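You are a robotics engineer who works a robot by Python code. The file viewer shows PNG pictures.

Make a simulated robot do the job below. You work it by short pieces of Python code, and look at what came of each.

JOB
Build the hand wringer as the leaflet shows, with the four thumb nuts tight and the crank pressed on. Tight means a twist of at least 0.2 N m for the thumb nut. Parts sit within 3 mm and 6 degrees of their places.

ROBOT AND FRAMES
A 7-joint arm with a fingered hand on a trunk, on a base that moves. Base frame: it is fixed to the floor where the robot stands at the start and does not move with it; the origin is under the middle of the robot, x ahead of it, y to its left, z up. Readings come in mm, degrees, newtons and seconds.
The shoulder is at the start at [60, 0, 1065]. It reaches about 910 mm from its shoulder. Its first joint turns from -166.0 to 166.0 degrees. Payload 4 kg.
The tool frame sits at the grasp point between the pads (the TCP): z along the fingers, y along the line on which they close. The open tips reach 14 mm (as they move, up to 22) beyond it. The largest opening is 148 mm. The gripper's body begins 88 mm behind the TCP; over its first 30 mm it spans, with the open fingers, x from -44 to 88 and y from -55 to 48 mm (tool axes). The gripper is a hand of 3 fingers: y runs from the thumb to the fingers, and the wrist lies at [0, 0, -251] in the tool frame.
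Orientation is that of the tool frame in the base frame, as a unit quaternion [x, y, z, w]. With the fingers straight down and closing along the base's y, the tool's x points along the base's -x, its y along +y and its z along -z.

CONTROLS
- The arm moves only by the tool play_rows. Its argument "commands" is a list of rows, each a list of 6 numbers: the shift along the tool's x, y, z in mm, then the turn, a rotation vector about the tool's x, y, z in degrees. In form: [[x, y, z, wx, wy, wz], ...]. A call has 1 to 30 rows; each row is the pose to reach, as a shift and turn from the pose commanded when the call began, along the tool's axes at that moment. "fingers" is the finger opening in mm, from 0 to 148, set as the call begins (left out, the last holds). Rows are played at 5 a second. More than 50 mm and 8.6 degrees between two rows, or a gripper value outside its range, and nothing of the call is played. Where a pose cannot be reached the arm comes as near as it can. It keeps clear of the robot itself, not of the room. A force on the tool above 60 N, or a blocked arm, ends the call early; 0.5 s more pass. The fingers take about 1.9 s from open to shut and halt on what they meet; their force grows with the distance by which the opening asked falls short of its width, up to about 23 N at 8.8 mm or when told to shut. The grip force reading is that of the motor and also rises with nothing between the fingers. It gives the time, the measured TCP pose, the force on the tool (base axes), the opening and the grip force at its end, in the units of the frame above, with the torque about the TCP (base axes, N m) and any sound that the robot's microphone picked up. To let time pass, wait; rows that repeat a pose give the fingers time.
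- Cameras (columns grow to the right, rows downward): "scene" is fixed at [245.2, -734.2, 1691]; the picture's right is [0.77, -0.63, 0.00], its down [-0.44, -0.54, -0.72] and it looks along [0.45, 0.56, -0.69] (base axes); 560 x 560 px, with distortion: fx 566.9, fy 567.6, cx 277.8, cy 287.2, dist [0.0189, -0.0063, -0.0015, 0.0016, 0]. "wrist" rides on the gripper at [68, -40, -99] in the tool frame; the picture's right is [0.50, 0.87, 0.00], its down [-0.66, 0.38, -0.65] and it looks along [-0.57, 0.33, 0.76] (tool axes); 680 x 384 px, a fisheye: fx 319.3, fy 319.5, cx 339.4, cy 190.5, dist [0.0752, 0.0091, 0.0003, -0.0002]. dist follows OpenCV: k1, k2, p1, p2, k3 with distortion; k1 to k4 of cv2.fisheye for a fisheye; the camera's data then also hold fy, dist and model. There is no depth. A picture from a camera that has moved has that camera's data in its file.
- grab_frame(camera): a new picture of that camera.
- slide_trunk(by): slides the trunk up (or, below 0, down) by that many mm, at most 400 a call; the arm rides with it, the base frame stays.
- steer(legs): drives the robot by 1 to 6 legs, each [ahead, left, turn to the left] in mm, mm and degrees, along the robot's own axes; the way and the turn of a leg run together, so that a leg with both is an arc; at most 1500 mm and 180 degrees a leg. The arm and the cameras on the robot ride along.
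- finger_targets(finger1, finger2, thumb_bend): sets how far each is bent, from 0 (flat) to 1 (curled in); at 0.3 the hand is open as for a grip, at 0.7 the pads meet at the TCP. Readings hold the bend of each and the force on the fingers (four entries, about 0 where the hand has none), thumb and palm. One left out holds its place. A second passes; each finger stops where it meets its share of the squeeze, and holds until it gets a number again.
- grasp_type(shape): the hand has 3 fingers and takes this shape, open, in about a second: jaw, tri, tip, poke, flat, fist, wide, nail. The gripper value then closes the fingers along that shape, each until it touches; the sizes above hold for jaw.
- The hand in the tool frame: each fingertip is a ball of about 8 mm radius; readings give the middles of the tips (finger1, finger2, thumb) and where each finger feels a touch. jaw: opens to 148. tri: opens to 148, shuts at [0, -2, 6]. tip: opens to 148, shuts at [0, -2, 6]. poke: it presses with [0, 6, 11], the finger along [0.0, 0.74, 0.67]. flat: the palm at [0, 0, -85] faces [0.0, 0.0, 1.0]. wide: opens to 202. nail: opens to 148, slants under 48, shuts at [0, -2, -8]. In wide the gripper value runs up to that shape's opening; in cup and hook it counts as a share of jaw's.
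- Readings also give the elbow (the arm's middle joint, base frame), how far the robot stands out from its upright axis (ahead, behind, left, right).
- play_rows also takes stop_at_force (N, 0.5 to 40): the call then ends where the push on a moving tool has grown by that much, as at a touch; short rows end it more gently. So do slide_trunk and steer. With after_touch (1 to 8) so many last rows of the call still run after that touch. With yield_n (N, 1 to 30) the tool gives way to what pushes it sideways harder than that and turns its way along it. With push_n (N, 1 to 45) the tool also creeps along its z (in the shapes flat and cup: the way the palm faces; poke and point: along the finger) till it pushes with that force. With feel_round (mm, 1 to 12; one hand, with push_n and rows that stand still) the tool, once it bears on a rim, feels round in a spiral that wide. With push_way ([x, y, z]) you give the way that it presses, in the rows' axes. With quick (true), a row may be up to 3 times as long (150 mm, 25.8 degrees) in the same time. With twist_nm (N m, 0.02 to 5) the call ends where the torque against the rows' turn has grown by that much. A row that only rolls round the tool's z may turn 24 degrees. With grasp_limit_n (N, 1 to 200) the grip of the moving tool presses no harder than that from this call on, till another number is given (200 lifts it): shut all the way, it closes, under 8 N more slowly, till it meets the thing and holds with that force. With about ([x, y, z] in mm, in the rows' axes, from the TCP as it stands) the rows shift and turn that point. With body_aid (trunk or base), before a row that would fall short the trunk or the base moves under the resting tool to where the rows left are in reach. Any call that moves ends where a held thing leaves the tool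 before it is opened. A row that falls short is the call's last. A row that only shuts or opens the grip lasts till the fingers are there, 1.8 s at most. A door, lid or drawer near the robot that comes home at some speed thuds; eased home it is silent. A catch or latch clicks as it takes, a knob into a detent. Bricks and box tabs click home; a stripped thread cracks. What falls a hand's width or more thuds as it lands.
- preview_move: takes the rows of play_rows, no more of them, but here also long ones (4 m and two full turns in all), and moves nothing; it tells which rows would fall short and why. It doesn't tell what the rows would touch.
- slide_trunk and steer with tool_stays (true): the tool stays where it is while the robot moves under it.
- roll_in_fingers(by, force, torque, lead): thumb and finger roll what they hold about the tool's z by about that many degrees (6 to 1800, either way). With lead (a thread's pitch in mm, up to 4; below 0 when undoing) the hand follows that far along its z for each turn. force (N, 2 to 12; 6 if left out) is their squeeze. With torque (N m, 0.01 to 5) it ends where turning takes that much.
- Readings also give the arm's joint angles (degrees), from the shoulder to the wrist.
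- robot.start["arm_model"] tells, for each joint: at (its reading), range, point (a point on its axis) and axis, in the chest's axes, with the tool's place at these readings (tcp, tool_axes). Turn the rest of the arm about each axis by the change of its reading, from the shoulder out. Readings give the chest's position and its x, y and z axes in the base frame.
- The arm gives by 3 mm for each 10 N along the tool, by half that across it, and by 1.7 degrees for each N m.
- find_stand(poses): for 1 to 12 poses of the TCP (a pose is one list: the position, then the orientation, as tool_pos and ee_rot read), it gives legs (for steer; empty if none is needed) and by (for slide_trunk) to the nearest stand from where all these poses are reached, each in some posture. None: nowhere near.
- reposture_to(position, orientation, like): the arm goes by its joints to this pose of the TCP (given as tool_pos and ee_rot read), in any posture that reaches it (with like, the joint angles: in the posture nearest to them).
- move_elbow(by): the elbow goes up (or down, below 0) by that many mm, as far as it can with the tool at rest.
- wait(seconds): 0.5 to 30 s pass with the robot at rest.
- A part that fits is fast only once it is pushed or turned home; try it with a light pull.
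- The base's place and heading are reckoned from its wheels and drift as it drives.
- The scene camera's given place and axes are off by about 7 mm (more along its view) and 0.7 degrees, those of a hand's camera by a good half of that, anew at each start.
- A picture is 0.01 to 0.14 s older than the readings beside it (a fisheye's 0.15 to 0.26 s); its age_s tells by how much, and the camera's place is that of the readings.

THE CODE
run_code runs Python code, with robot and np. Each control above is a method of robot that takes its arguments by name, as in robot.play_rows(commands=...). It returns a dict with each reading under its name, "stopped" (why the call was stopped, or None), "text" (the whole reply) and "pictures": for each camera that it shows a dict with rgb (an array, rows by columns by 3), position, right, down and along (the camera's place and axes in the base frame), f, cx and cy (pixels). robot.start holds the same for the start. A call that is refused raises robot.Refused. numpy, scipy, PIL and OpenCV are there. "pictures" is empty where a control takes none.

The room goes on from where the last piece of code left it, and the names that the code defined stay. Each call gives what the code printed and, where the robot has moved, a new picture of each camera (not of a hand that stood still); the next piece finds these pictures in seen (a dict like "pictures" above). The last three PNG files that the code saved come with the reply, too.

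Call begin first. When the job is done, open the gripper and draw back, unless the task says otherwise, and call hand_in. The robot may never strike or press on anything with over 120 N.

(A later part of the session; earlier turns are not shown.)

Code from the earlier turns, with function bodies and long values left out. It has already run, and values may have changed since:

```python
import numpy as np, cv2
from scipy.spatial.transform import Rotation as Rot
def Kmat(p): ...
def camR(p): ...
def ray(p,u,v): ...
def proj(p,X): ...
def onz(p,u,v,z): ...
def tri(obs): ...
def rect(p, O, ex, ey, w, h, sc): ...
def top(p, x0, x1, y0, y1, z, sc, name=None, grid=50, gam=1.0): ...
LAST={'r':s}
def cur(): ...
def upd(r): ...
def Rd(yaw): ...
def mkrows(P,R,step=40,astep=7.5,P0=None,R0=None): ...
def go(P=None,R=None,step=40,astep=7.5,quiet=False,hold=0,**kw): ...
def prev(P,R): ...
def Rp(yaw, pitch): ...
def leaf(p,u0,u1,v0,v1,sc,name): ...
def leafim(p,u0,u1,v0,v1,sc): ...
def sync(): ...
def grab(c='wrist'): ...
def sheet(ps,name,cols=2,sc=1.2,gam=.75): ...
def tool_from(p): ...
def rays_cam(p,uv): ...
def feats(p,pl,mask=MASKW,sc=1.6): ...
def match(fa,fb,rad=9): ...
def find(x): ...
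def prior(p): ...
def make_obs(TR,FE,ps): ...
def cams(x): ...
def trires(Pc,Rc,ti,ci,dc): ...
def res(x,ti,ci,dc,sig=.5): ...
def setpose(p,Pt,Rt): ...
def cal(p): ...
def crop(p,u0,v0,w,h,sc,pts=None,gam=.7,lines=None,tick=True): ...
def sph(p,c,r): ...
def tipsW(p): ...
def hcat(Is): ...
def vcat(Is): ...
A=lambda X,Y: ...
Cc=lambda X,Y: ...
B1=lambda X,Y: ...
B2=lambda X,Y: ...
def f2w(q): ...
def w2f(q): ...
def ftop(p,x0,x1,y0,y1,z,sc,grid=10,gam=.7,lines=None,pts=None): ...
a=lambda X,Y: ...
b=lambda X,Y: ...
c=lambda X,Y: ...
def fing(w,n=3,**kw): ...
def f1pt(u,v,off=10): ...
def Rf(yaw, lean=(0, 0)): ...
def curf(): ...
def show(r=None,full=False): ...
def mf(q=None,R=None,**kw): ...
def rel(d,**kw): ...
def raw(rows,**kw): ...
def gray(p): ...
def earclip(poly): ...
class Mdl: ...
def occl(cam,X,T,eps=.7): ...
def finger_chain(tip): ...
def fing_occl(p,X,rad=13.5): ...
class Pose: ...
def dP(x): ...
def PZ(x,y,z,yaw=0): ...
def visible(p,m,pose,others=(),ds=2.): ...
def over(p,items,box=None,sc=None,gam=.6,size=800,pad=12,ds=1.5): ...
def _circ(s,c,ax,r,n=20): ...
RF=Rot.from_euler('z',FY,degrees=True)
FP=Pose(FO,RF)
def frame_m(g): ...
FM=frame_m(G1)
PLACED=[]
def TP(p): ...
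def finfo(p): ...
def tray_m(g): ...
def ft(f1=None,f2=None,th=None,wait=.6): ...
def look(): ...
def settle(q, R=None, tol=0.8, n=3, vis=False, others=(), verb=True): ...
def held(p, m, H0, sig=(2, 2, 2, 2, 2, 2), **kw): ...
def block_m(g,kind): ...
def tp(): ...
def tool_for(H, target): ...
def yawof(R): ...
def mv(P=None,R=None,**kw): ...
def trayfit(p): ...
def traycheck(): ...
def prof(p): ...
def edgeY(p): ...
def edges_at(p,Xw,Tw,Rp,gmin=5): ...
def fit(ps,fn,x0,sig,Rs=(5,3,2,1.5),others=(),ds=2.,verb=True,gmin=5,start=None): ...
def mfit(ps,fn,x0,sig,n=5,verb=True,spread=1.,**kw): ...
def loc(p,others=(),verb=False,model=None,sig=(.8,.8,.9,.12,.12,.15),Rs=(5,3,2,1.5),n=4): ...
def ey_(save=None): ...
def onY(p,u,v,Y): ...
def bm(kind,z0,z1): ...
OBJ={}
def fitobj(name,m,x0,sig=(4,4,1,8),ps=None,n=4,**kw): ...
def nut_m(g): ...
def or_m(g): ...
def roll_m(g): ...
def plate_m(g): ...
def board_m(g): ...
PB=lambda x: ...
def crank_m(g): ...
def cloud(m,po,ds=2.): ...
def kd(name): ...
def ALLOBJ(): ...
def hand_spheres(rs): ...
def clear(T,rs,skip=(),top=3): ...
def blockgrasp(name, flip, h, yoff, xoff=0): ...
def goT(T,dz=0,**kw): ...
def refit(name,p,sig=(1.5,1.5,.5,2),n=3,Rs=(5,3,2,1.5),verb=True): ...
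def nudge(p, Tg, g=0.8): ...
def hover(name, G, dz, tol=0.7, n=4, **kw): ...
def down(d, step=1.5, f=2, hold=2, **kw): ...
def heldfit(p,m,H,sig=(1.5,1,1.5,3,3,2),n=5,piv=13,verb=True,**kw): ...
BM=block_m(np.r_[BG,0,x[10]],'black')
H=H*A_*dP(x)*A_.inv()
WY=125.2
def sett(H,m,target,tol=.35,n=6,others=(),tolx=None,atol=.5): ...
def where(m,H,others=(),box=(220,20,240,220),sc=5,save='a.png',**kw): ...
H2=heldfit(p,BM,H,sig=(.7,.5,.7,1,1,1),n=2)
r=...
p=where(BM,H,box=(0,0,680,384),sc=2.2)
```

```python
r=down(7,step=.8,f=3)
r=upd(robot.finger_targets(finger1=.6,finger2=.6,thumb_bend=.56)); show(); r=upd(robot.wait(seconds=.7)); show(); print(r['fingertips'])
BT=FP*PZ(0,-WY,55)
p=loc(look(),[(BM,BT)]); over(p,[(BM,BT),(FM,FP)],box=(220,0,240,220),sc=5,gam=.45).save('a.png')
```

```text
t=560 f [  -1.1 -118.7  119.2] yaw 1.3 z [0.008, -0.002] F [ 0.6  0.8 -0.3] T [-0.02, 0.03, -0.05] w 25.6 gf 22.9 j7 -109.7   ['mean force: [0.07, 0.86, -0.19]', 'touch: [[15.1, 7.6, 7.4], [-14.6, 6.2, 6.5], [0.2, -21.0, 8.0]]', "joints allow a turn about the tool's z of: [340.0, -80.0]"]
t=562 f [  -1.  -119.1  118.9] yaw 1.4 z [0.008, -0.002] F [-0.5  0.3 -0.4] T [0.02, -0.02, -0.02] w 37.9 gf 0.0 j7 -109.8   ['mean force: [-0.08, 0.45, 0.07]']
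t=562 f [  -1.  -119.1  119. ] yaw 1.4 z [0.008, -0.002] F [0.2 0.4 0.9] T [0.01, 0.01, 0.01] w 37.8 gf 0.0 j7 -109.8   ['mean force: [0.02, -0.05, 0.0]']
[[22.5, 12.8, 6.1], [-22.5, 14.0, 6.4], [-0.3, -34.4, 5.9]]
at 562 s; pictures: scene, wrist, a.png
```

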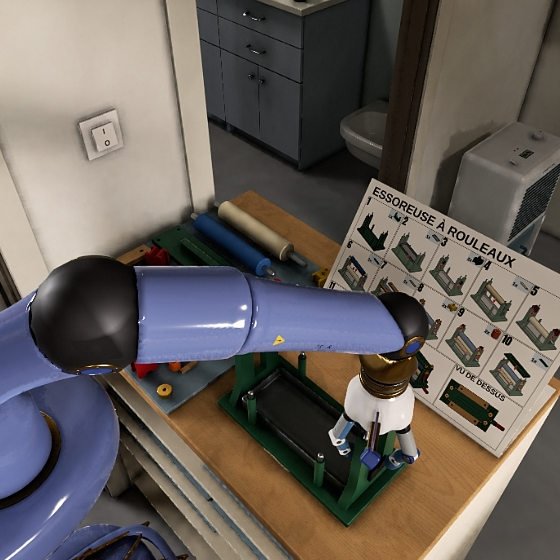

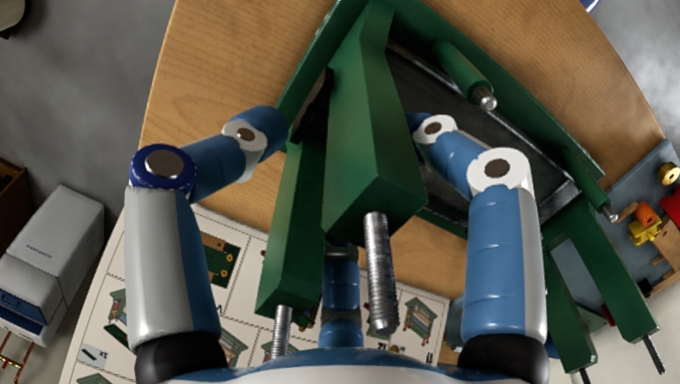

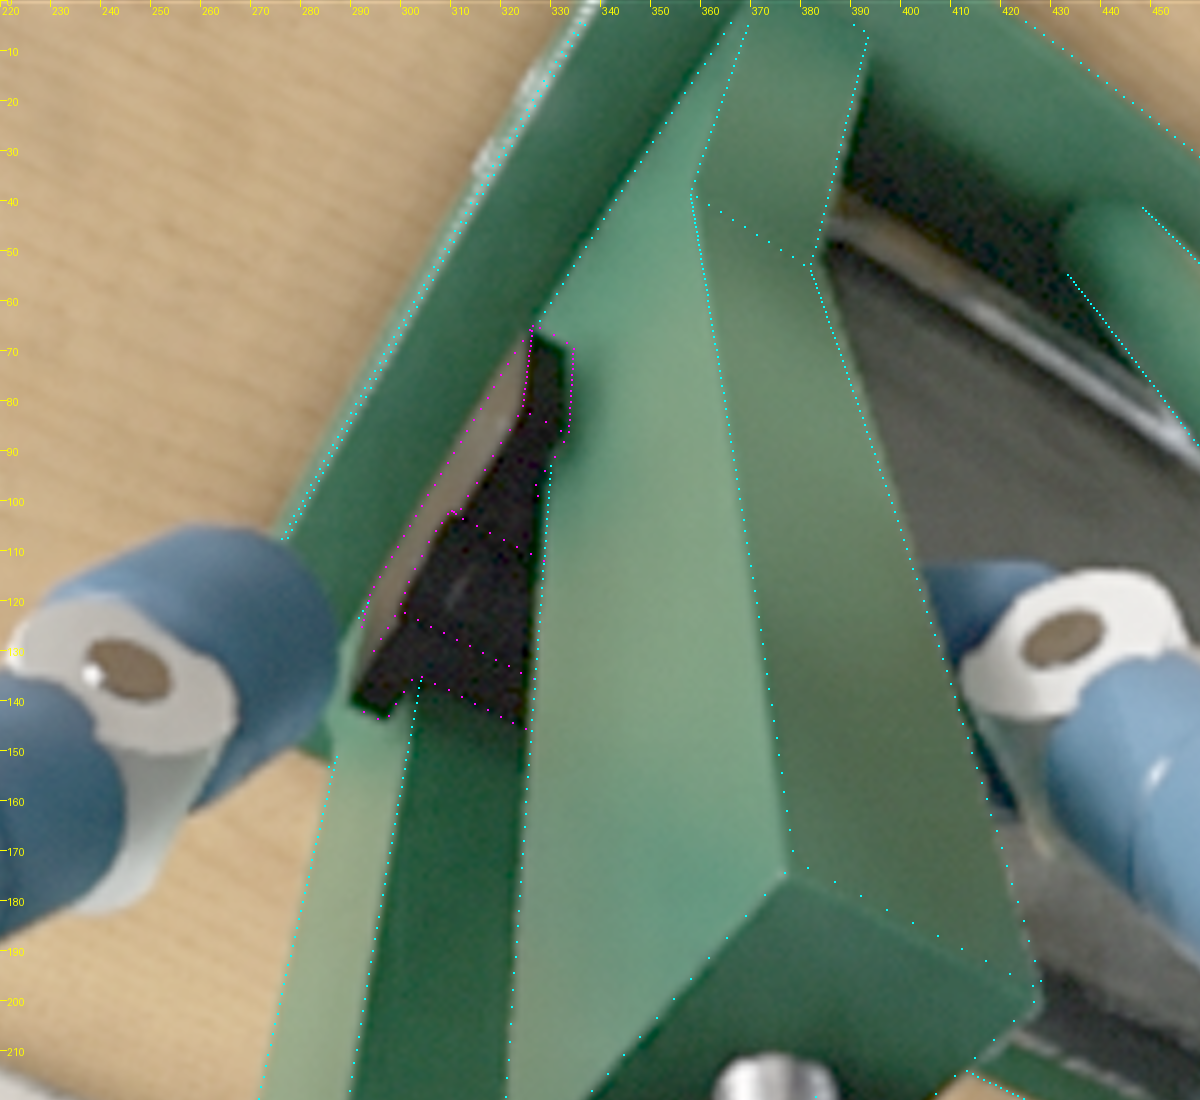

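```python
PLACED.append((BM,BT)); del OBJ['black2']
r=down(-110,step=6,f=3)
mf([0,-100,265],quiet=True)
OBJ['black1']=(BM,OBJ['black1'][1])
res_=[]
for flip in(0,1):
  for h in(15,17):
    for rf,rt,yo in((25,39,-13.2),(20,39,-14.5),(16,41,-16.5)):
      for xo in(-4,-2,0,2,4):
        for dy in(-6,0,6):
          T=OBJ['black1'][1]*PZ(0,0,0,180*flip+dy)*Pose([xo,-yo,h+6],Rd(0)); c=clear(T,(rf,rf,rt),['black1'],2); res_.append((c[0][0],flip,h,rf,rt,xo,dy,c))
for q in sorted(res_,reverse=True)[:8]: print(q)
for q in sorted([q for q in res_ if q[6]==0 and q[2]==15],reverse=True)[:5]: print(q)
for name in('red1','red2'):
    for flip in(0,1):
        T=blockgrasp(name,flip,34,-13.2); print(name,flip,'yaw %.0f'%yawof(T.R),clear(T,(25,25,39),[name]))
```

```text
t=567 f [  -1.8 -120.2  227.9] yaw 1.4 z [0.008, -0.002] F [0.5 0.1 0.1] T [0.05, 0.01, -0.06] w 37.8 gf 0.0 j7 -114.4   ['mean force: [0.47, 0.0, -0.09]', "joints allow a turn about the tool's z of: [340.0, -70.0]"]
(6.1, 0, 17, 16, 41, -4, -6, [(6.1, 'board2', 'f2.2'), (8.7, 'red2', 'f3.1')])
(5.4, 0, 17, 16, 41, -4, 0, [(5.4, 'red2', 'f3.1'), (7.5, 'board2', 'f2.2')])
(5.2, 0, 15, 16, 41, -4, 0, [(5.2, 'red2', 'f3.1'), (6.0, 'board2', 'f2.2')])
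(4.9, 0, 17, 16, 41, -2, -6, [(4.9, 'board2', 'f2.2'), (7.2, 'red2', 'f3.1')])
(4.8, 0, 17, 20, 39, -4, 0, [(4.8, 'red2', 'f3.1'), (5.5, 'board2', 'f2.2')])
(4.7, 0, 15, 16, 41, -4, -6, [(4.7, 'board2', 'f2.2'), (8.5, 'red2', 'f3.1')])
(4.2, 0, 17, 20, 39, -4, -6, [(4.2, 'board2', 'f2.2'), (8.2, 'red2', 'f3.1')])
(4.2, 0, 15, 20, 39, -4, 0, [(4.2, 'board2', 'f2.2'), (4.5, 'red2', 'f3.1')])
(5.2, 0, 15, 16, 41, -4, 0, [(5.2, 'red2', 'f3.1'), (6.0, 'board2', 'f2.2')])
(4.2, 0, 15, 20, 39, -4, 0, [(4.2, 'board2', 'f2.2'), (4.5, 'red2', 'f3.1')])
(3.7, 0, 15, 16, 41, -2, 0, [(3.7, 'red2', 'f3.1'), (4.8, 'board2', 'f2.2')])
(2.8, 0, 15, 20, 39, -2, 0, [(2.8, 'board2', 'f2.2'), (3.1, 'red2', 'f3.1')])
(2.3, 0, 15, 16, 41, 0, 0, [(2.3, 'red2', 'f3.1'), (3.6, 'board2', 'f2.2')])
red1 0 yaw -1 [(12.1, 'yel1', 'f2.2'), (13.1, 'board1', 'f2.2'), (27.3, 'or1', 'f3.2')]
red1 1 yaw -181 [(9.6, 'or1', 'f1.2'), (16.3, 'yel1', 'f1.2'), (20.0, 'board1', 'f3.2')]
red2 0 yaw -248 [(0.5, 'black1', 'f2.2'), (15.2, 'plate', 'f3.2'), (25.2, 'board2', 'f2.2')]
red2 1 yaw -68 [(10.1, 'board2', 'f1.2'), (12.7, 'plate', 'f2.2'), (13.2, 'black1', 'f3.2')]
at 568 s; pictures: scene, wrist
```

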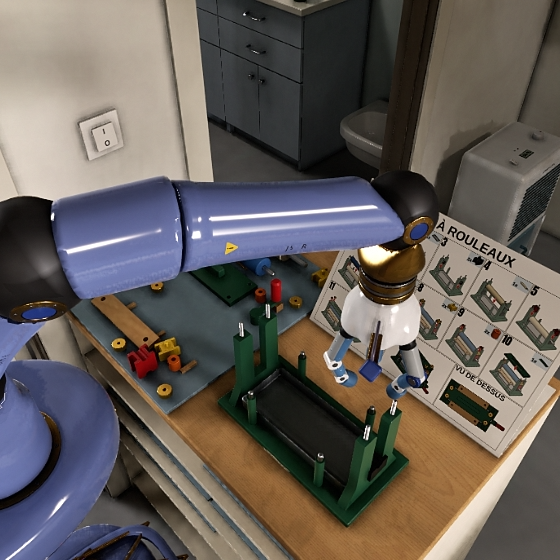

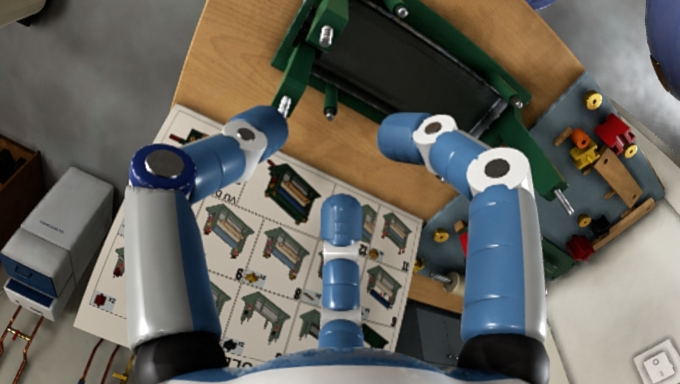

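```python
ft(.648,.648,.52,wait=.8)
G=Pose([-2.5,16,21],Rd(0)); T=OBJ['black1'][1]*G
print(clear(T,(17,17,41),['black1'],4))
mf([-10,300,265],Rf(30),quiet=True)
mf([-15,420,110],T.R,quiet=True); print(LAST['r']['elbow'],LAST['r']['joint angles'])
goT(T,55,step=10,hold=2,stop_at_force=5); print(LAST['r']['elbow'],LAST['r']['joint angles'])
p,po,e=hover('black1',G,36)
over(p,[(BM,po)],box=(140,20,400,260),sc=3.5,gam=.45).save('a.png'); print(LAST['r']['elbow'])
```

```text
tips [[16.9, 9.5, 6.0], [-17.9, 9.8, 6.1], [0.3, -40.7, 5.3]] ff [0.0, 0.1, 0.1, 0.1, 0.0, 0.1] None 
[(3.8, 'red2', 'f3.1'), (4.7, 'board2', 'f2.2'), (18.6, 'fix', 'body'), (19.5, 'board1', 'f1.2')]
[433.3, -194.5, 1393.0] [13.1, 38.8, 57.8, 112.1, -42.2, 52.9, -92.9]
t=579 f [-16.2 513.8  84.5] yaw 65.5 z [0.001, 0.005] F [-0.5 -0.6  0.2] T [-0.03, 0.01, -0.03] w 38.0 gf 0.1 j7 -83.4   ['mean force: [0.01, 0.46, -0.25]', "joints allow a turn about the tool's z of: [340.0, -100.0]"]
[463.7, -128.3, 1357.0] [-3.0, 47.3, 53.8, 101.7, -45.9, 55.5, -83.4]
hover 2 err [-0.7  0.4  0.2] [ 0.  -0.   0.2] thing ([-1.3, 507.4, 8.5] | [0.0, 0.0, 65.53]) score 0.34
[472.1, -122.8, 1347.5]
at 584 s; pictures: scene, wrist, a.png
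```

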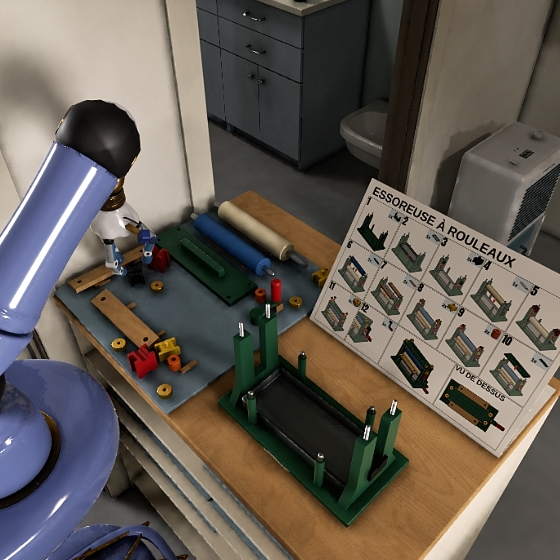

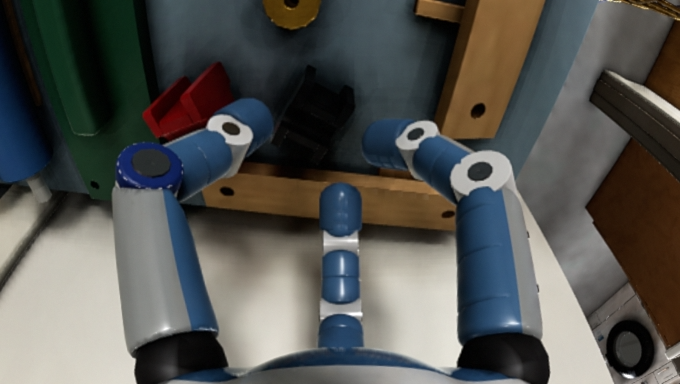

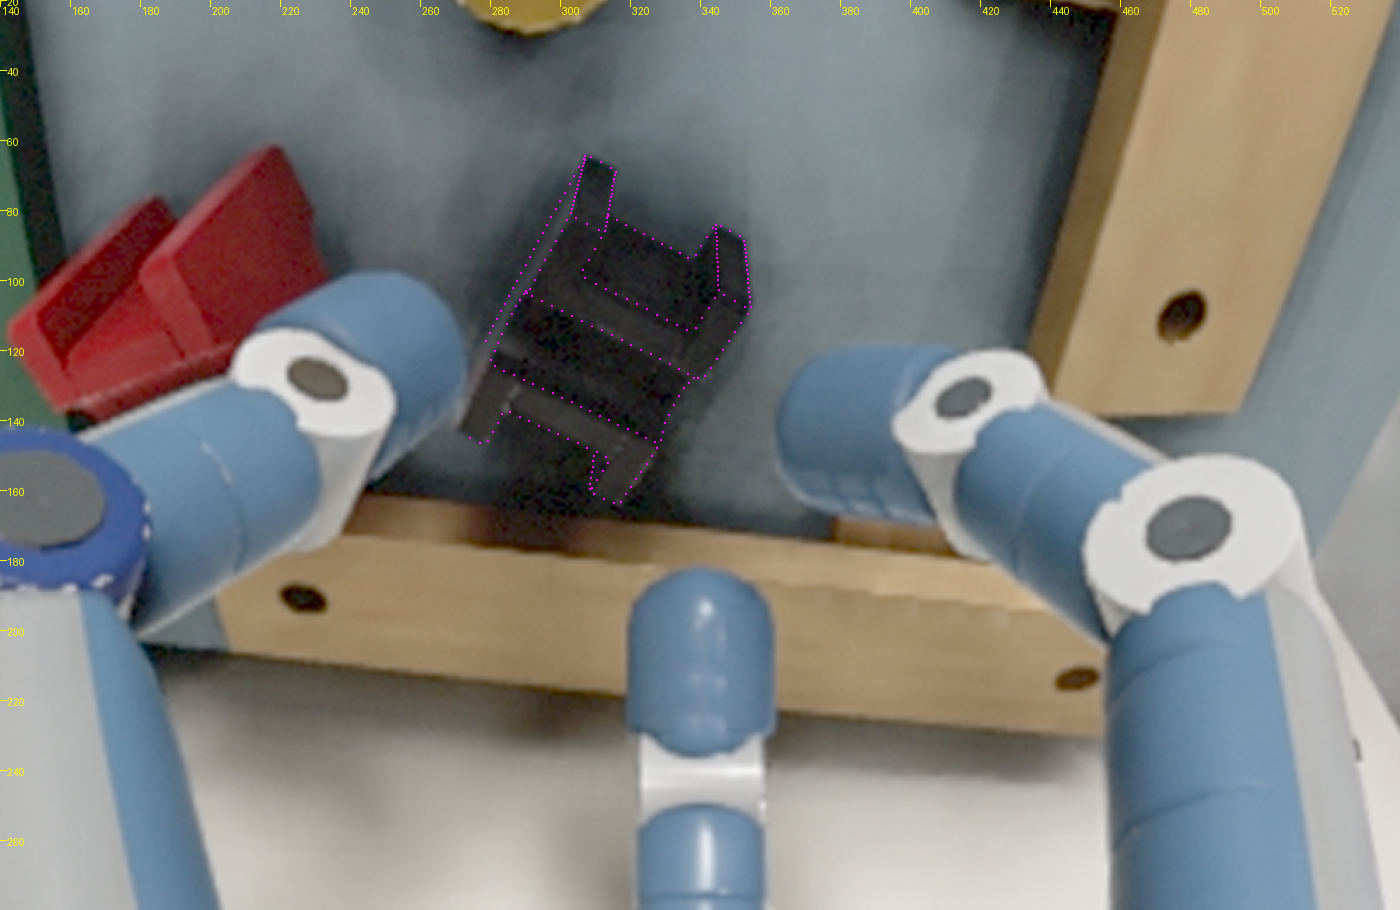

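```python
r=down(35)
p=look(); po=refit('black1',p); H=TP(p).inv()*po; print('thing in tool',H)
if not r['stopped']:
    ft(.655,.655,.63,wait=1); show()
    r=down(-40,step=3,f=None); print(r['finger forces'],r.get('touch'))
```

```text
t=589 f [-18.6 512.8  31. ] yaw 65.8 z [0.0, 0.0] F [0.  0.3 0.1] T [0.02, 0.02, -0.02] w 38.0 gf 0.0 j7 -80.6   ['mean force: [0.41, 0.17, -0.19]', "joints allow a turn about the tool's z of: [340.0, -100.0]"]
mfit [-1.73, 0.93, 1.88, -0.44] sd [0.19, 0.07, 0.27, 0.18] n 254 score 0.34
thing in tool ([-2.7, -16.3, 21.5] | [179.96, -0.02, -179.46])
tips [[15.0, 13.5, 7.3], [-15.5, 11.2, 6.5], [-0.2, -24.6, 8.3]] ff [10.9, 10.2, 0.1, 0.0, 21.6, 0.0] [[15.0, 7.0, 6.4], [-15.3, 6.6, 6.4], [0.0, -20.9, 8.2]] 
t=591 f [-17.8 510.6  32.1] yaw 65.8 z [0.002, 0.001] F [ 0.6 -1.2  3.8] T [0.0, -0.05, -0.03] w 26.2 gf 21.0 j7 -80.6   ['mean force: [0.17, -0.24, 2.55]', 'touch: [[15.0, 7.0, 6.4], [-15.3, 6.6, 6.4], [0.0, -20.9, 8.2]]']
t=595 f [-16.4 511.4  69.8] yaw 65.8 z [0.0, 0.0] F [ 0.   0.5 -0.3] T [-0.01, 0.02, -0.02] w 26.2 gf 21.4 j7 -83.3   ['mean force: [0.14, -0.11, -0.24]', 'touch: [[14.9, 6.7, 7.0], [-15.4, 7.0, 6.9], [-0.7, -21.4, 8.2]]', "joints allow a turn about the tool's z of: [340.0, -100.0]"]
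[10.8, 10.2, 0.0, 0.0, 21.2, 0.0] [[14.9, 6.7, 7.0], [-15.4, 7.0, 6.9], [-0.7, -21.4, 8.2]]
at 595 s; pictures: scene, wrist
```

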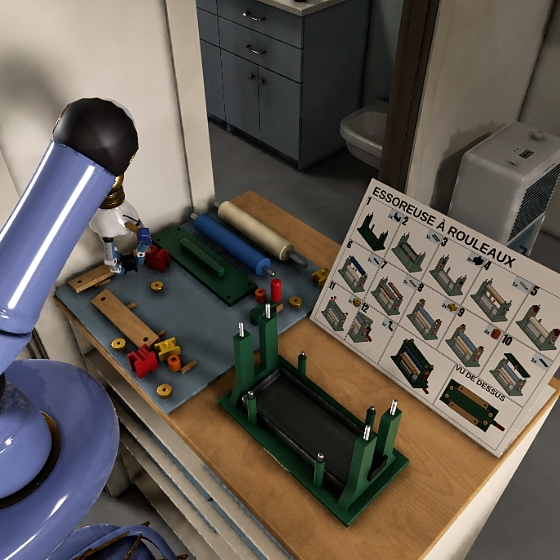

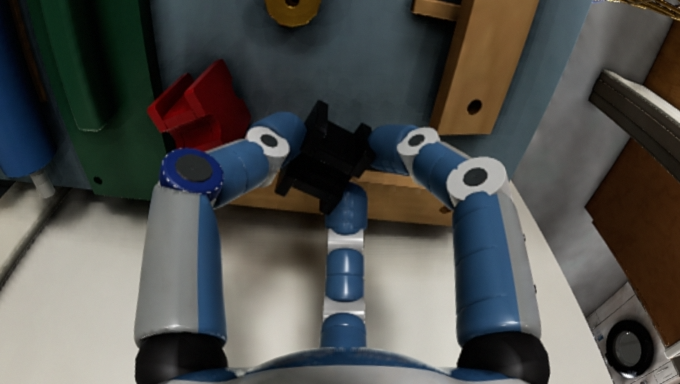

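```python
del OBJ['black1']
mf([-10,400,130],step=20,quiet=True)
mf([0,330,260],Rf(-60),step=25,quiet=True)
mf([0,118.5,255],Rf(-180),step=25,hold=3); print(LAST['r'].get('touch'),LAST['r']['elbow'])
p=look()
H=heldfit(p,BM,Pose([-2.7,-7,21.3],Rd(0))); print(H)
I1=over(p,[(BM,TP(p)*H)],box=(250,70,160,170),sc=5,gam=.45)
q,Rq=tool_for(H,PZ(0,WY,205,180)); mf(q,Rq,step=5,hold=2,quiet=True)
p=sett(H,BM,PZ(0,WY,204,180),tol=.8,n=2)
down(31,step=2)
p=look(); H=heldfit(p,BM,H,sig=(.7,.5,.7,1,1,1),n=2); print(H)
p=sett(H,BM,PZ(0,WY,172.5,180),tolx=.7)
hcat([I1,over(p,[(BM,TP(p)*H),(FM,FP)],box=(250,50,160,190),sc=5,gam=.45)]).save('a.png')
```

```text
t=605 f [ -0.5 119.  253.9] yaw -179.9 z [0.002, 0.002] F [ 1.   0.8 -0.3] T [0.01, -0.01, 0.0] w 26.1 gf 20.4 j7 78.5   ['mean force: [-0.21, -0.23, -0.58]', 'touch: [[14.8, 7.4, 7.0], [-16.0, 7.2, 6.8], [0.3, -21.3, 7.8]]', "joints allow a turn about the tool's z of: [100.0, -300.0]"]
[[14.8, 7.4, 7.0], [-16.0, 7.2, 6.8], [0.3, -21.3, 7.8]] [298.5, -208.3, 1468.0]
mfit [0.7, 0.39, -2.22, 0.42, 0.78, -0.69] sd [0.2, 0.1, 0.29, 0.32, 0.44, 0.17] n 263 score 0.46
([-3.2, -6.5, 23.5] | [-179.59, -0.78, -179.31])
sett 2 ([1.0, 124.8, 204.5] | [-0.04, -0.03, -179.92]) [0.6, -0.3, -0.8, 0.1, -0.1, -0.2]
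t=612 f [  3.4 117.5 197.7] yaw -179.2 z [-0.014, 0.006] F [ 0.8 -0.4  0.4] T [-0.04, -0.01, -0.01] w 26.1 gf 20.3 j7 79.2   ['mean force: [-0.01, 0.21, -0.74]', 'touch: [[15.4, 7.0, 6.5], [-16.0, 6.8, 6.8], [0.4, -20.6, 7.9]]', "joints allow a turn about the tool's z of: [100.0, -300.0]"]
mfit [0.14, 0.01, -0.12, -0.16, 1.42, 0.1] sd [0.17, 0.09, 0.25, 0.31, 0.32, 0.17] n 264 score 0.45
([-3.0, -6.5, 23.6] | [-179.75, -2.2, -179.43])
sett 6 ([0.1, 125.2, 172.4] | [-0.2, -0.05, -179.91]) [-0.6, -0.7, -1.6, 0.1, 0.0, 0.0]
at 618 s; pictures: scene, wrist, a.png
```

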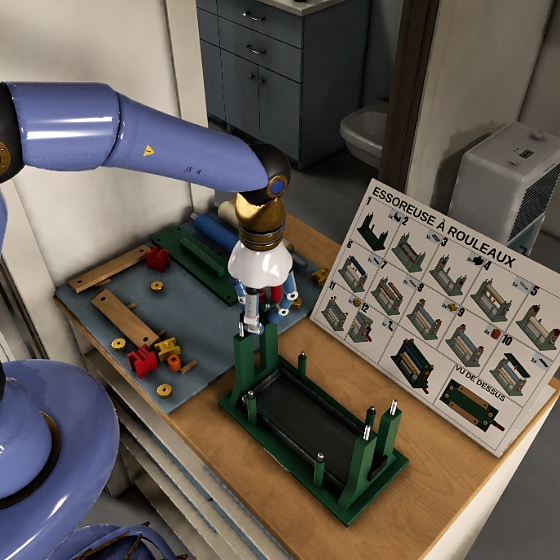

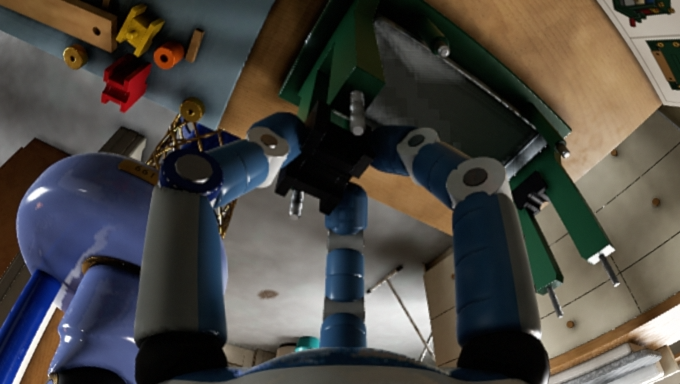

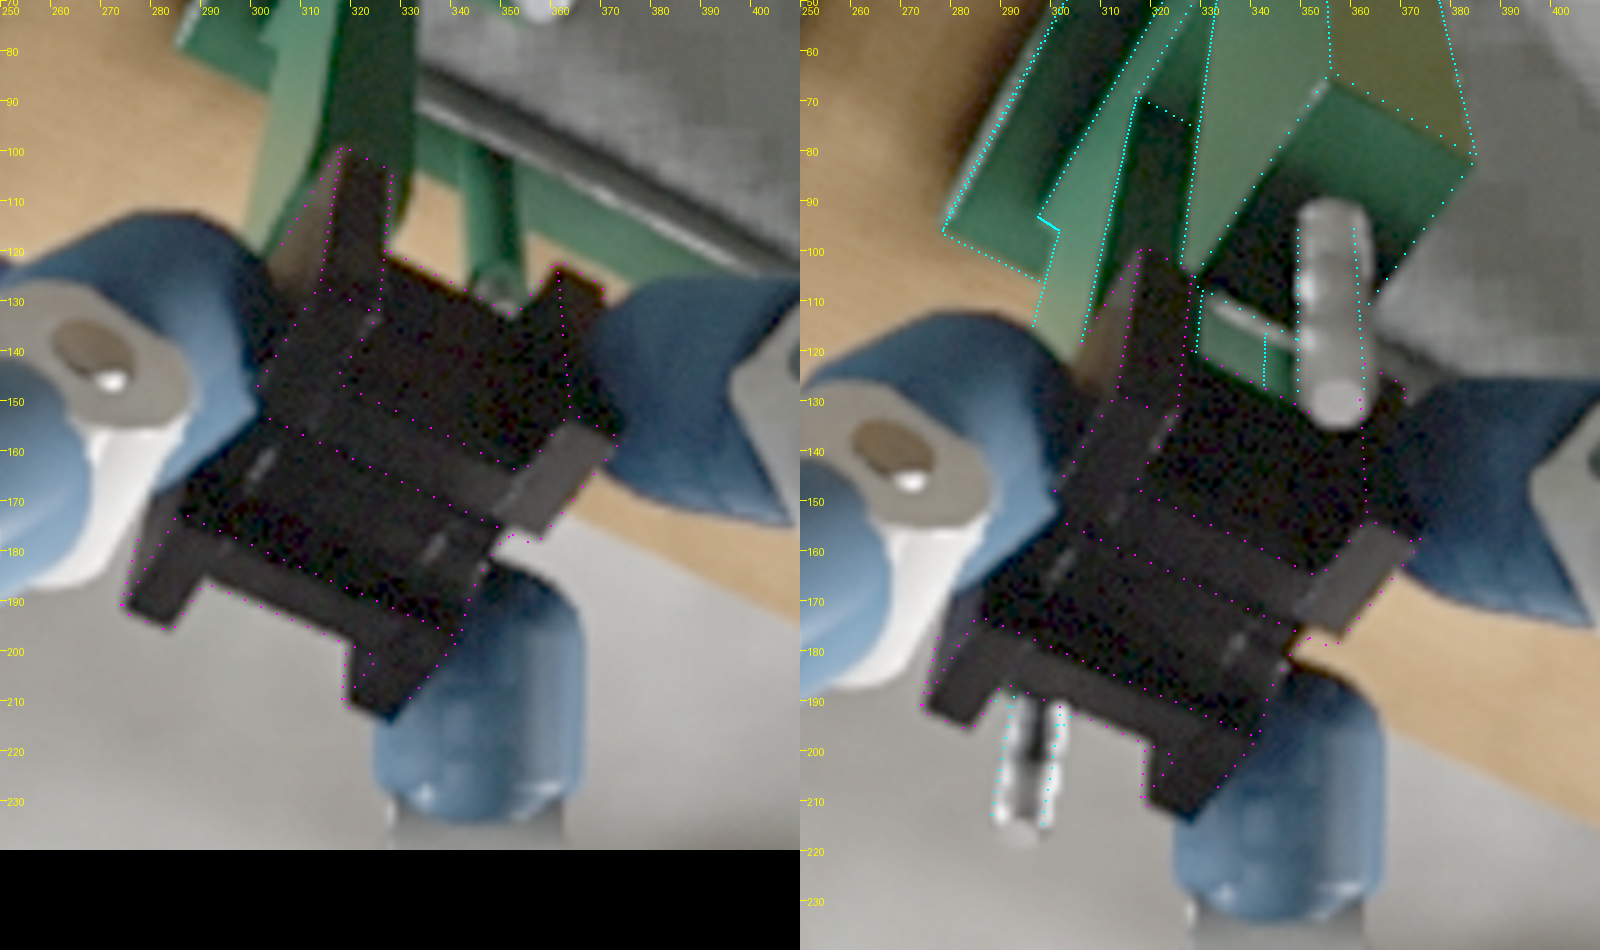

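```python
H=Pose([-3.2,-6.5,23.5],Rot.from_euler('xyz',[-179.6,-.7,-179.3],degrees=True))
p=sett(H,BM,PZ(0,WY,172.5,180),tolx=.7,tol=.4)
r=down(13,step=.5,f=5)
p=where(BM,H,save=None)
if not r['stopped']:
    r=down(30,step=2,f=5); p=where(BM,H,save=None)
    if not r['stopped']:
        r=down(curf()[2]-119,step=1.5,f=4)
p=where(BM,H,box=(0,0,680,384),sc=2.2)
```

```text
sett 2 ([0.1, 125.1, 173.2] | [0.11, 0.02, 179.92]) [-0.1, 0.1, -1.1, 0.1, -0.0, 0.0]
t=626 f [  3.1 117.8 184.8] yaw -179.4 z [-0.012, 0.004] F [ 1.   0.3 -0.1] T [-0.01, 0.0, -0.01] w 26.1 gf 20.9 j7 79.8   ['mean force: [0.2, -0.27, -0.6]', 'touch: [[15.3, 6.9, 6.6], [-15.7, 6.9, 7.9], [-0.1, -21.3, 8.7]]', "joints allow a turn about the tool's z of: [100.0, -300.0]"]
held at ([0.4, 124.7, 160.0] | [0.19, 0.04, 179.95]) [0.5, -0.3, -1.6, 0.0, 0.0, 0.1]
t=630 f [  3.9 117.2 154.5] yaw -179.4 z [-0.012, 0.004] F [-0.4 -1.3 -0.6] T [-0.02, 0.01, 0.01] w 25.7 gf 21.7 j7 80.8   ['mean force: [-0.09, -0.2, -0.25]', 'touch: [[14.6, 7.0, 6.4], [-15.3, 7.4, 7.1], [0.0, -21.1, 8.8]]', "joints allow a turn about the tool's z of: [100.0, -300.0]"]
held at ([0.1, 124.4, 129.3] | [0.14, 0.06, 179.95]) [-0.5, 0.5, -1.5, -0.0, -0.0, 0.0]
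t=633 f [  3.8 118.  132.9] yaw -179.4 z [-0.012, 0.004] F [-1.2 -0.5 -0.1] T [-0.03, 0.0, -0.02] w 26.0 gf 21.2 j7 81.5 | stop: stopped in row 16: the force on the tool changed by as much as was asked; the commanded pose now lies on the row's line, as far along as the tool got ['touch: [[15.1, 5.8, 5.8], [-15.1, 5.8, 6.0], [0.0, -22.4, 6.2]]', "joints allow a turn about the tool's z of: [150.0, -300.0]", "stopped in row 16: the force on the tool changed by as much as was asked; the commanded pose now lies on the row's line, as far along as the tool got"]
held at ([0.0, 123.7, 109.3] | [0.14, 0.12, 179.98]) [-0.1, -0.3, -0.6, 0.0, -0.1, 0.1]
at 633 s; pictures: scene, wrist, a.png
```

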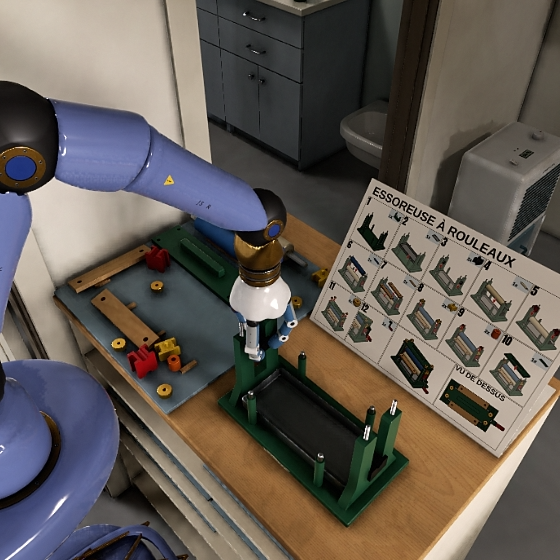

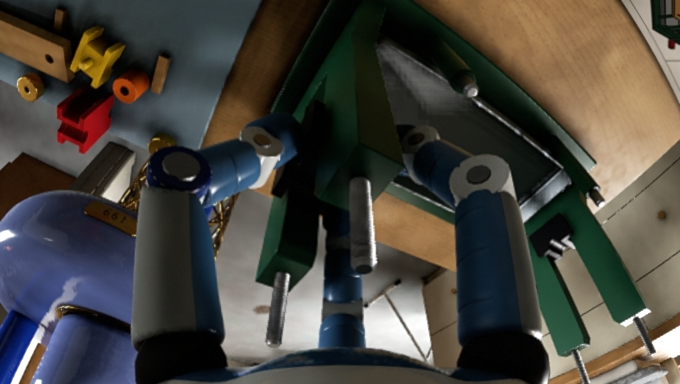

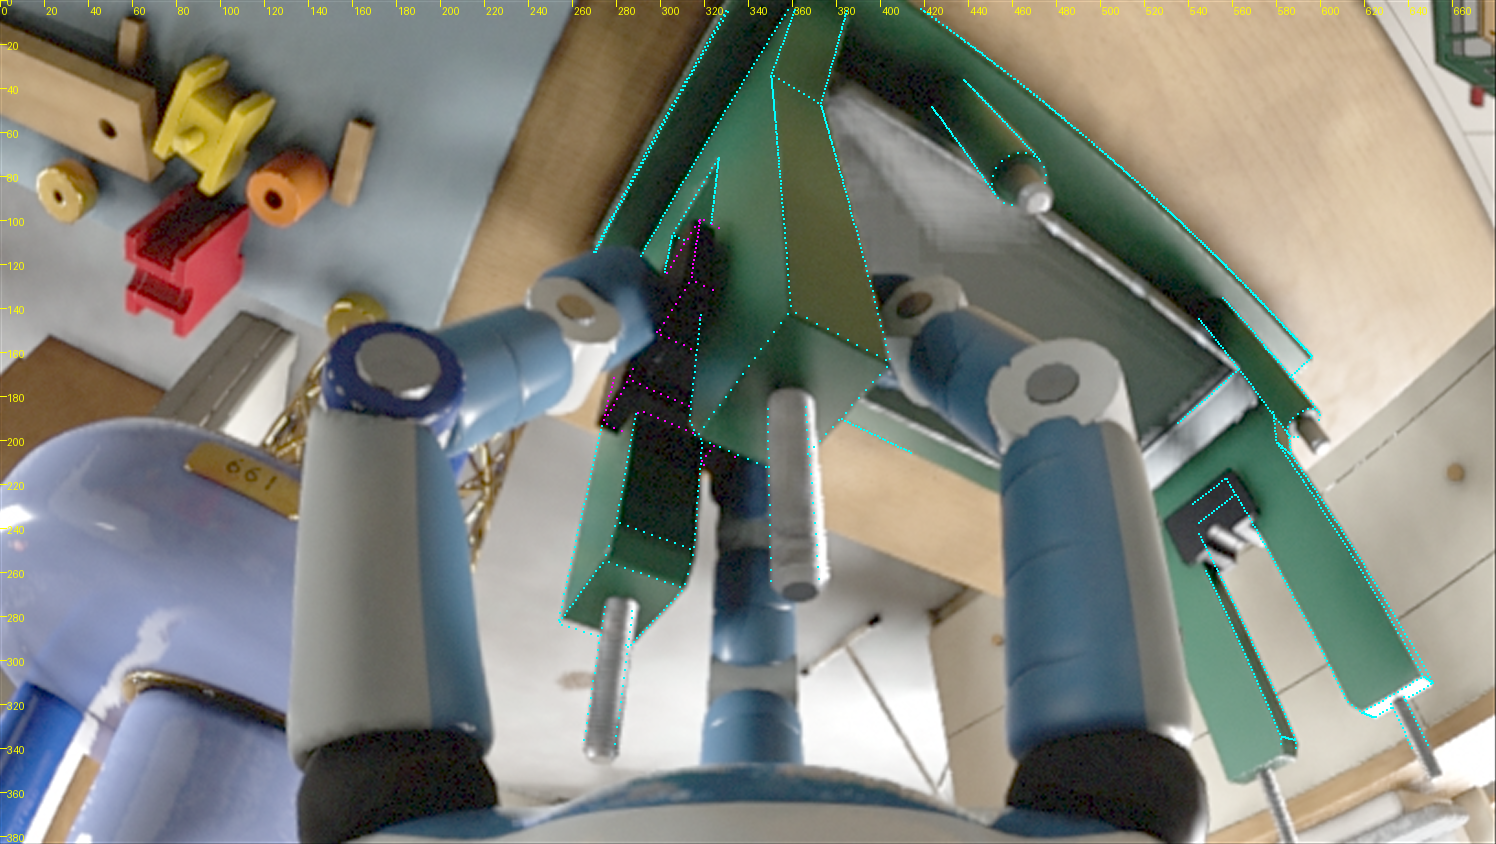

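```python
raw([[0,-.6,0,0,0,0],[0,-1.2,0,0,0,0],[0,-1.2,0,0,0,0]])
r=down(curf()[2]-119,step=1,f=5)
p=where(BM,H,save=None)
r=upd(robot.finger_targets(finger1=.6,finger2=.6,thumb_bend=.56)); show(); r=upd(robot.wait(seconds=.7)); print(r['fingertips'])
BT2=FP*PZ(0,WY,55)
p=loc(look(),[(BM,BT2)]); over(p,[(BM,BT2),(FM,FP)],box=(220,0,240,220),sc=4,gam=.4).save('a.png')
```

```text
t=638 f [  3.3 116.  121.1] yaw -179.3 z [-0.01, 0.004] F [-1.7 -4.   1.7] T [-0.04, 0.01, 0.0] w 26.0 gf 21.2 j7 82.1   ['mean force: [-1.0, -4.72, 1.7]', 'touch: [[15.0, 6.0, 5.9], [-15.1, 6.0, 6.0], [-0.6, -22.1, 6.1]]', "joints allow a turn about the tool's z of: [150.0, -300.0]"]
held at ([0.2, 124.1, 97.0] | [0.19, 0.18, 179.98]) [-0.2, 0.3, -0.6, -0.0, -0.0, 0.0]
t=639 f [  3.1 119.1 120.2] yaw -179.3 z [-0.012, 0.006] F [-0.2 -0.8  0.4] T [0.02, 0.0, 0.01] w 38.2 gf 0.1 j7 82.2   ['mean force: [-0.22, -1.26, 0.31]']
[[22.9, 13.6, 5.7], [-23.0, 13.0, 5.5], [0.1, -34.2, 6.1]]
at 639 s; pictures: scene, wrist, a.png
```

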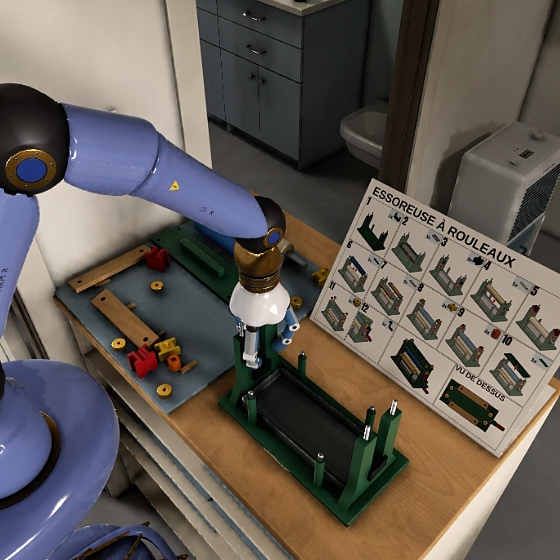

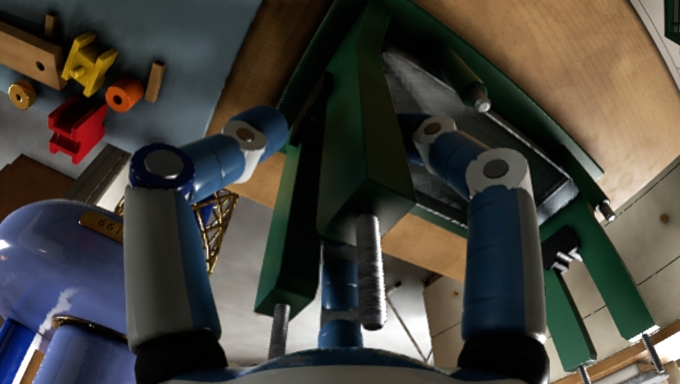

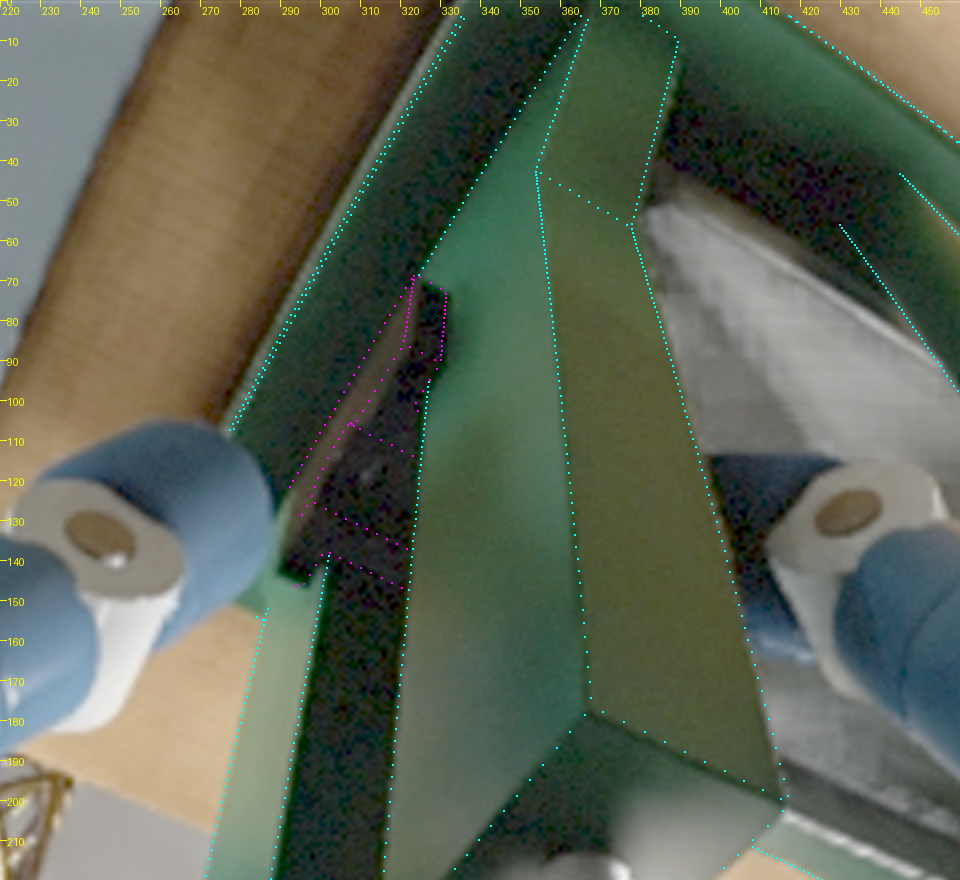

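```python
PLACED.append((BM,BT2))
r=down(-110,step=6,f=3)
mf([0,130,270],quiet=True); mf([60,300,270],Rf(-90),quiet=True)
def rollgrasp(name,yaw,lean,dy=0,yo=-9.7,zo=4):
    po=OBJ[name][1]; R=Rot.from_rotvec([0,-lean,0],degrees=True)*Rd(yaw); return po*Pose(np.array([0,dy,0])-R.apply([0,yo,zo]),R)
SH=np.array([206,-172.5,1144.])
for yaw in(-90,90):
    for lean in(0,8,12,16,20):
        for zo in (4,8):
            T=rollgrasp('cream',yaw,lean,-3,zo=zo); print(yaw,lean,zo,'reach %.0f'%np.linalg.norm(T([0,0,-251])-SH),clear(T,(43,43,43),['cream']))
```

```text
t=644 f [  4.3 118.5 229.9] yaw -179.3 z [-0.012, 0.006] F [-0.6  0.4 -0.5] T [0.01, 0.02, -0.01] w 37.9 gf 0.1 j7 78.1   ['mean force: [-0.11, 0.06, 0.39]', "joints allow a turn about the tool's z of: [100.0, -300.0]"]
-90 0 4 reach 708 [(1.3, 'blue', 'f3.2'), (6.1, 'fix', 'f2.2'), (60.3, 'plate', 'f3.2')]
-90 0 8 reach 708 [(3.5, 'blue', 'f3.2'), (9.7, 'fix', 'f2.2'), (62.0, 'plate', 'f3.2')]
-90 8 4 reach 674 [(-3.3, 'blue', 'f3.2'), (3.3, 'fix', 'f3.2'), (55.8, 'plate', 'f3.2')]
-90 8 8 reach 674 [(-2.3, 'blue', 'f3.2'), (6.7, 'fix', 'f3.2'), (56.7, 'plate', 'f3.2')]
-90 12 4 reach 658 [(-5.1, 'blue', 'f3.2'), (1.4, 'fix', 'f3.2'), (53.9, 'plate', 'f3.1')]
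-90 12 8 reach 657 [(-4.5, 'blue', 'f3.2'), (4.7, 'fix', 'f3.2'), (54.5, 'plate', 'f3.2')]
-90 16 4 reach 641 [(-7.7, 'blue', 'f3.1'), (-0.5, 'fix', 'f3.2'), (51.1, 'plate', 'f3.1')]
-90 16 8 reach 640 [(-6.6, 'blue', 'f3.1'), (2.7, 'fix', 'f3.2'), (52.0, 'plate', 'f3.1')]
-90 20 4 reach 625 [(-9.5, 'blue', 'f3.1'), (-2.2, 'fix', 'f3.2'), (47.8, 'plate', 'f3.1')]
-90 20 8 reach 624 [(-9.1, 'blue', 'f3.1'), (0.8, 'fix', 'f3.2'), (48.7, 'plate', 'f3.1')]
90 0 4 reach 690 [(5.9, 'fix', 'f2.2'), (7.8, 'blue', 'f2.2'), (67.4, 'plate', 'f1.2')]
90 0 8 reach 690 [(9.1, 'blue', 'f2.2'), (9.6, 'fix', 'f2.2'), (68.7, 'plate', 'f1.2')]
90 8 4 reach 656 [(1.9, 'fix', 'f2.2'), (4.4, 'blue', 'f2.2'), (63.5, 'plate', 'f1.2')]
90 8 8 reach 656 [(5.4, 'blue', 'f2.2'), (5.6, 'fix', 'f2.2'), (64.3, 'plate', 'f1.2')]
90 12 4 reach 640 [(-0.1, 'fix', 'f2.2'), (2.5, 'blue', 'f2.2'), (61.8, 'plate', 'f1.2')]
90 12 8 reach 639 [(3.3, 'blue', 'f2.2'), (3.6, 'fix', 'f2.2'), (62.2, 'plate', 'f1.2')]
90 16 4 reach 624 [(-2.1, 'fix', 'f2.2'), (0.8, 'blue', 'f2.2'), (60.1, 'plate', 'f1.1')]
90 16 8 reach 623 [(1.3, 'blue', 'f2.2'), (1.6, 'fix', 'f2.2'), (60.4, 'plate', 'f1.2')]
90 20 4 reach 608 [(-4.1, 'fix', 'f2.2'), (-1.4, 'blue', 'f2.1'), (57.5, 'plate', 'f1.1')]
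90 20 8 reach 607 [(-0.9, 'blue', 'f2.1'), (-0.5, 'fix', 'f2.2'), (58.0, 'plate', 'f1.1')]
at 648 s; pictures: scene, wrist
```

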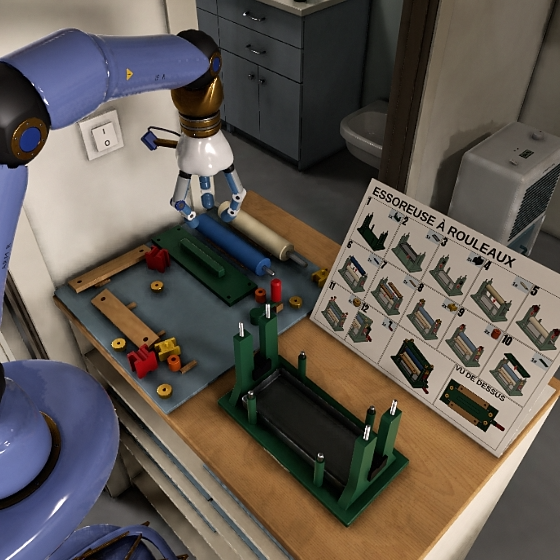

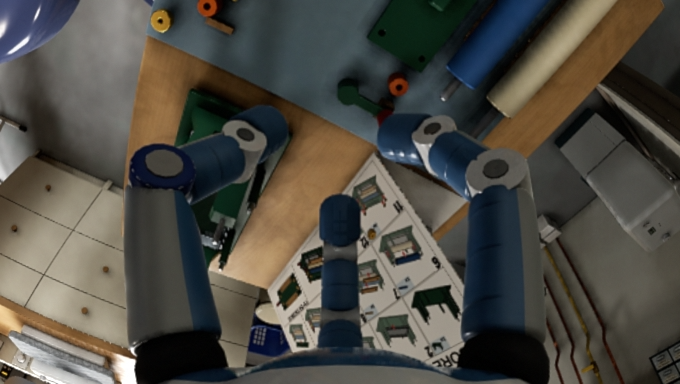

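```python
mf([150,380,200],Rf(0),quiet=True); mf([200,430,150],Rf(70,(12,0)),quiet=True); show(); print(LAST['r']['elbow'],LAST['r']['joint angles'])
def yawof(R):
    M=(RF.inv()*R*Rd(0).inv()); q=M.as_quat(); y=np.degrees(2*np.arctan2(q[2],q[3])); 
    return (y+YLO[0]*-1)%360+YLO[0]
YLO=[-255]
T=rollgrasp('cream',90,12,-3,zo=8)
prev(T.P+[0,0,50],T.R); prev(T.P,T.R)
prev(f2w([0,0,280]),Rf(90)); prev(f2w([-10,0,90]),Rf(90))
```

```text
t=654 f [199.7 428.6 149. ] yaw 69.4 z [0.204, -0.004] F [-0.7  0.5 -0.5] T [0.04, 0.04, -0.01] w 37.9 gf 0.1 j7 -111.6   ["joints allow a turn about the tool's z of: [340.0, -60.0]"]
[501.9, -160.6, 1306.2] [3.4, 57.4, 55.9, 68.5, -55.2, 68.1, -111.6]
every row is in reach
fingertips at the last pose, as now bent (base frame): [[835.0, 61.0, 938.0], [832.0, 107.0, 938.0], [880.0, 87.0, 947.0]]
every row is in reach
fingertips at the last pose, as now bent (base frame): [[835.0, 61.0, 888.0], [832.0, 107.0, 888.0], [880.0, 87.0, 897.0]]
every row is in reach
fingertips at the last pose, as now bent (base frame): [[603.0, -395.0, 1133.0], [600.0, -349.0, 1133.0], [649.0, -368.0, 1133.0]]
every row is in reach
fingertips at the last pose, as now bent (base frame): [[593.0, -395.0, 943.0], [590.0, -349.0, 943.0], [638.0, -369.0, 943.0]]
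at 654 s; pictures: scene, wrist
```

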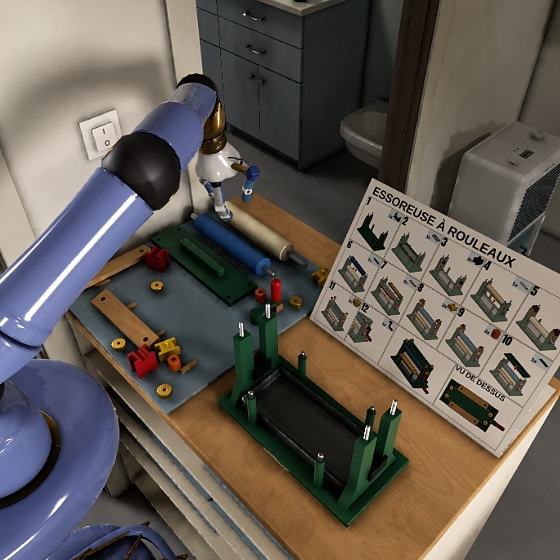

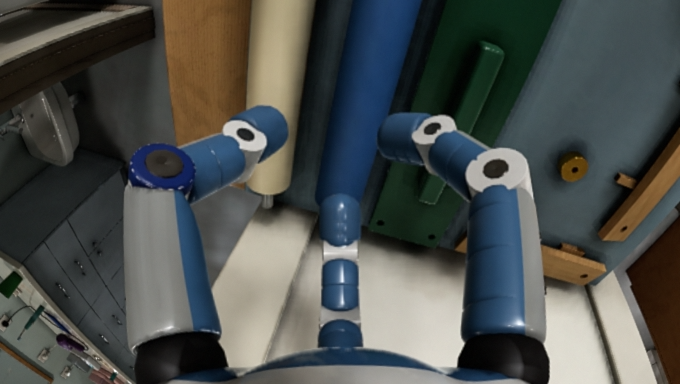

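```python
upd(robot.grasp_type(shape='jaw')); fing(73,6)
T=rollgrasp('cream',90,11,-2,yo=-10.7,zo=6); G=OBJ['cream'][1].inv()*T
print(clear(T,(44.5,)*3,['cream']))
goT(T,60,step=15,hold=2); print(LAST['r']['elbow'],LAST['r']['joint angles'])
p,po,e=hover('cream',G,40,sig=(1.5,1.5,.5,.3))
over(p,[(OBJ['cream'][0],po),OBJ['blue']],box=(0,0,680,384),sc=2.2).save('a.png')
```

```text
[(1.9, 'blue', 'f2.2'), (2.9, 'fix', 'f2.2'), (60.9, 'plate', 'f1.2')]
t=660 f [265.8 438.5  92.8] yaw 89.4 z [0.19, -0.001] F [-0.   0.7 -0.2] T [0.02, 0.02, -0.03] w 73.3 gf 0.1 j7 -143.5   ['mean force: [0.38, -0.54, 0.29]', "joints allow a turn about the tool's z of: [330.0, -30.0]"]
[526.5, -97.4, 1216.7] [-7.6, 73.6, 54.5, 38.7, -58.3, 73.8, -143.5]
hover 2 err [-0.5  0.3 -2.5] [0.  0.2 0.2] thing ([275.1, 437.7, 31.7] | [0.0, 0.0, -0.91]) score 0.92
at 665 s; pictures: scene, wrist, a.png
```

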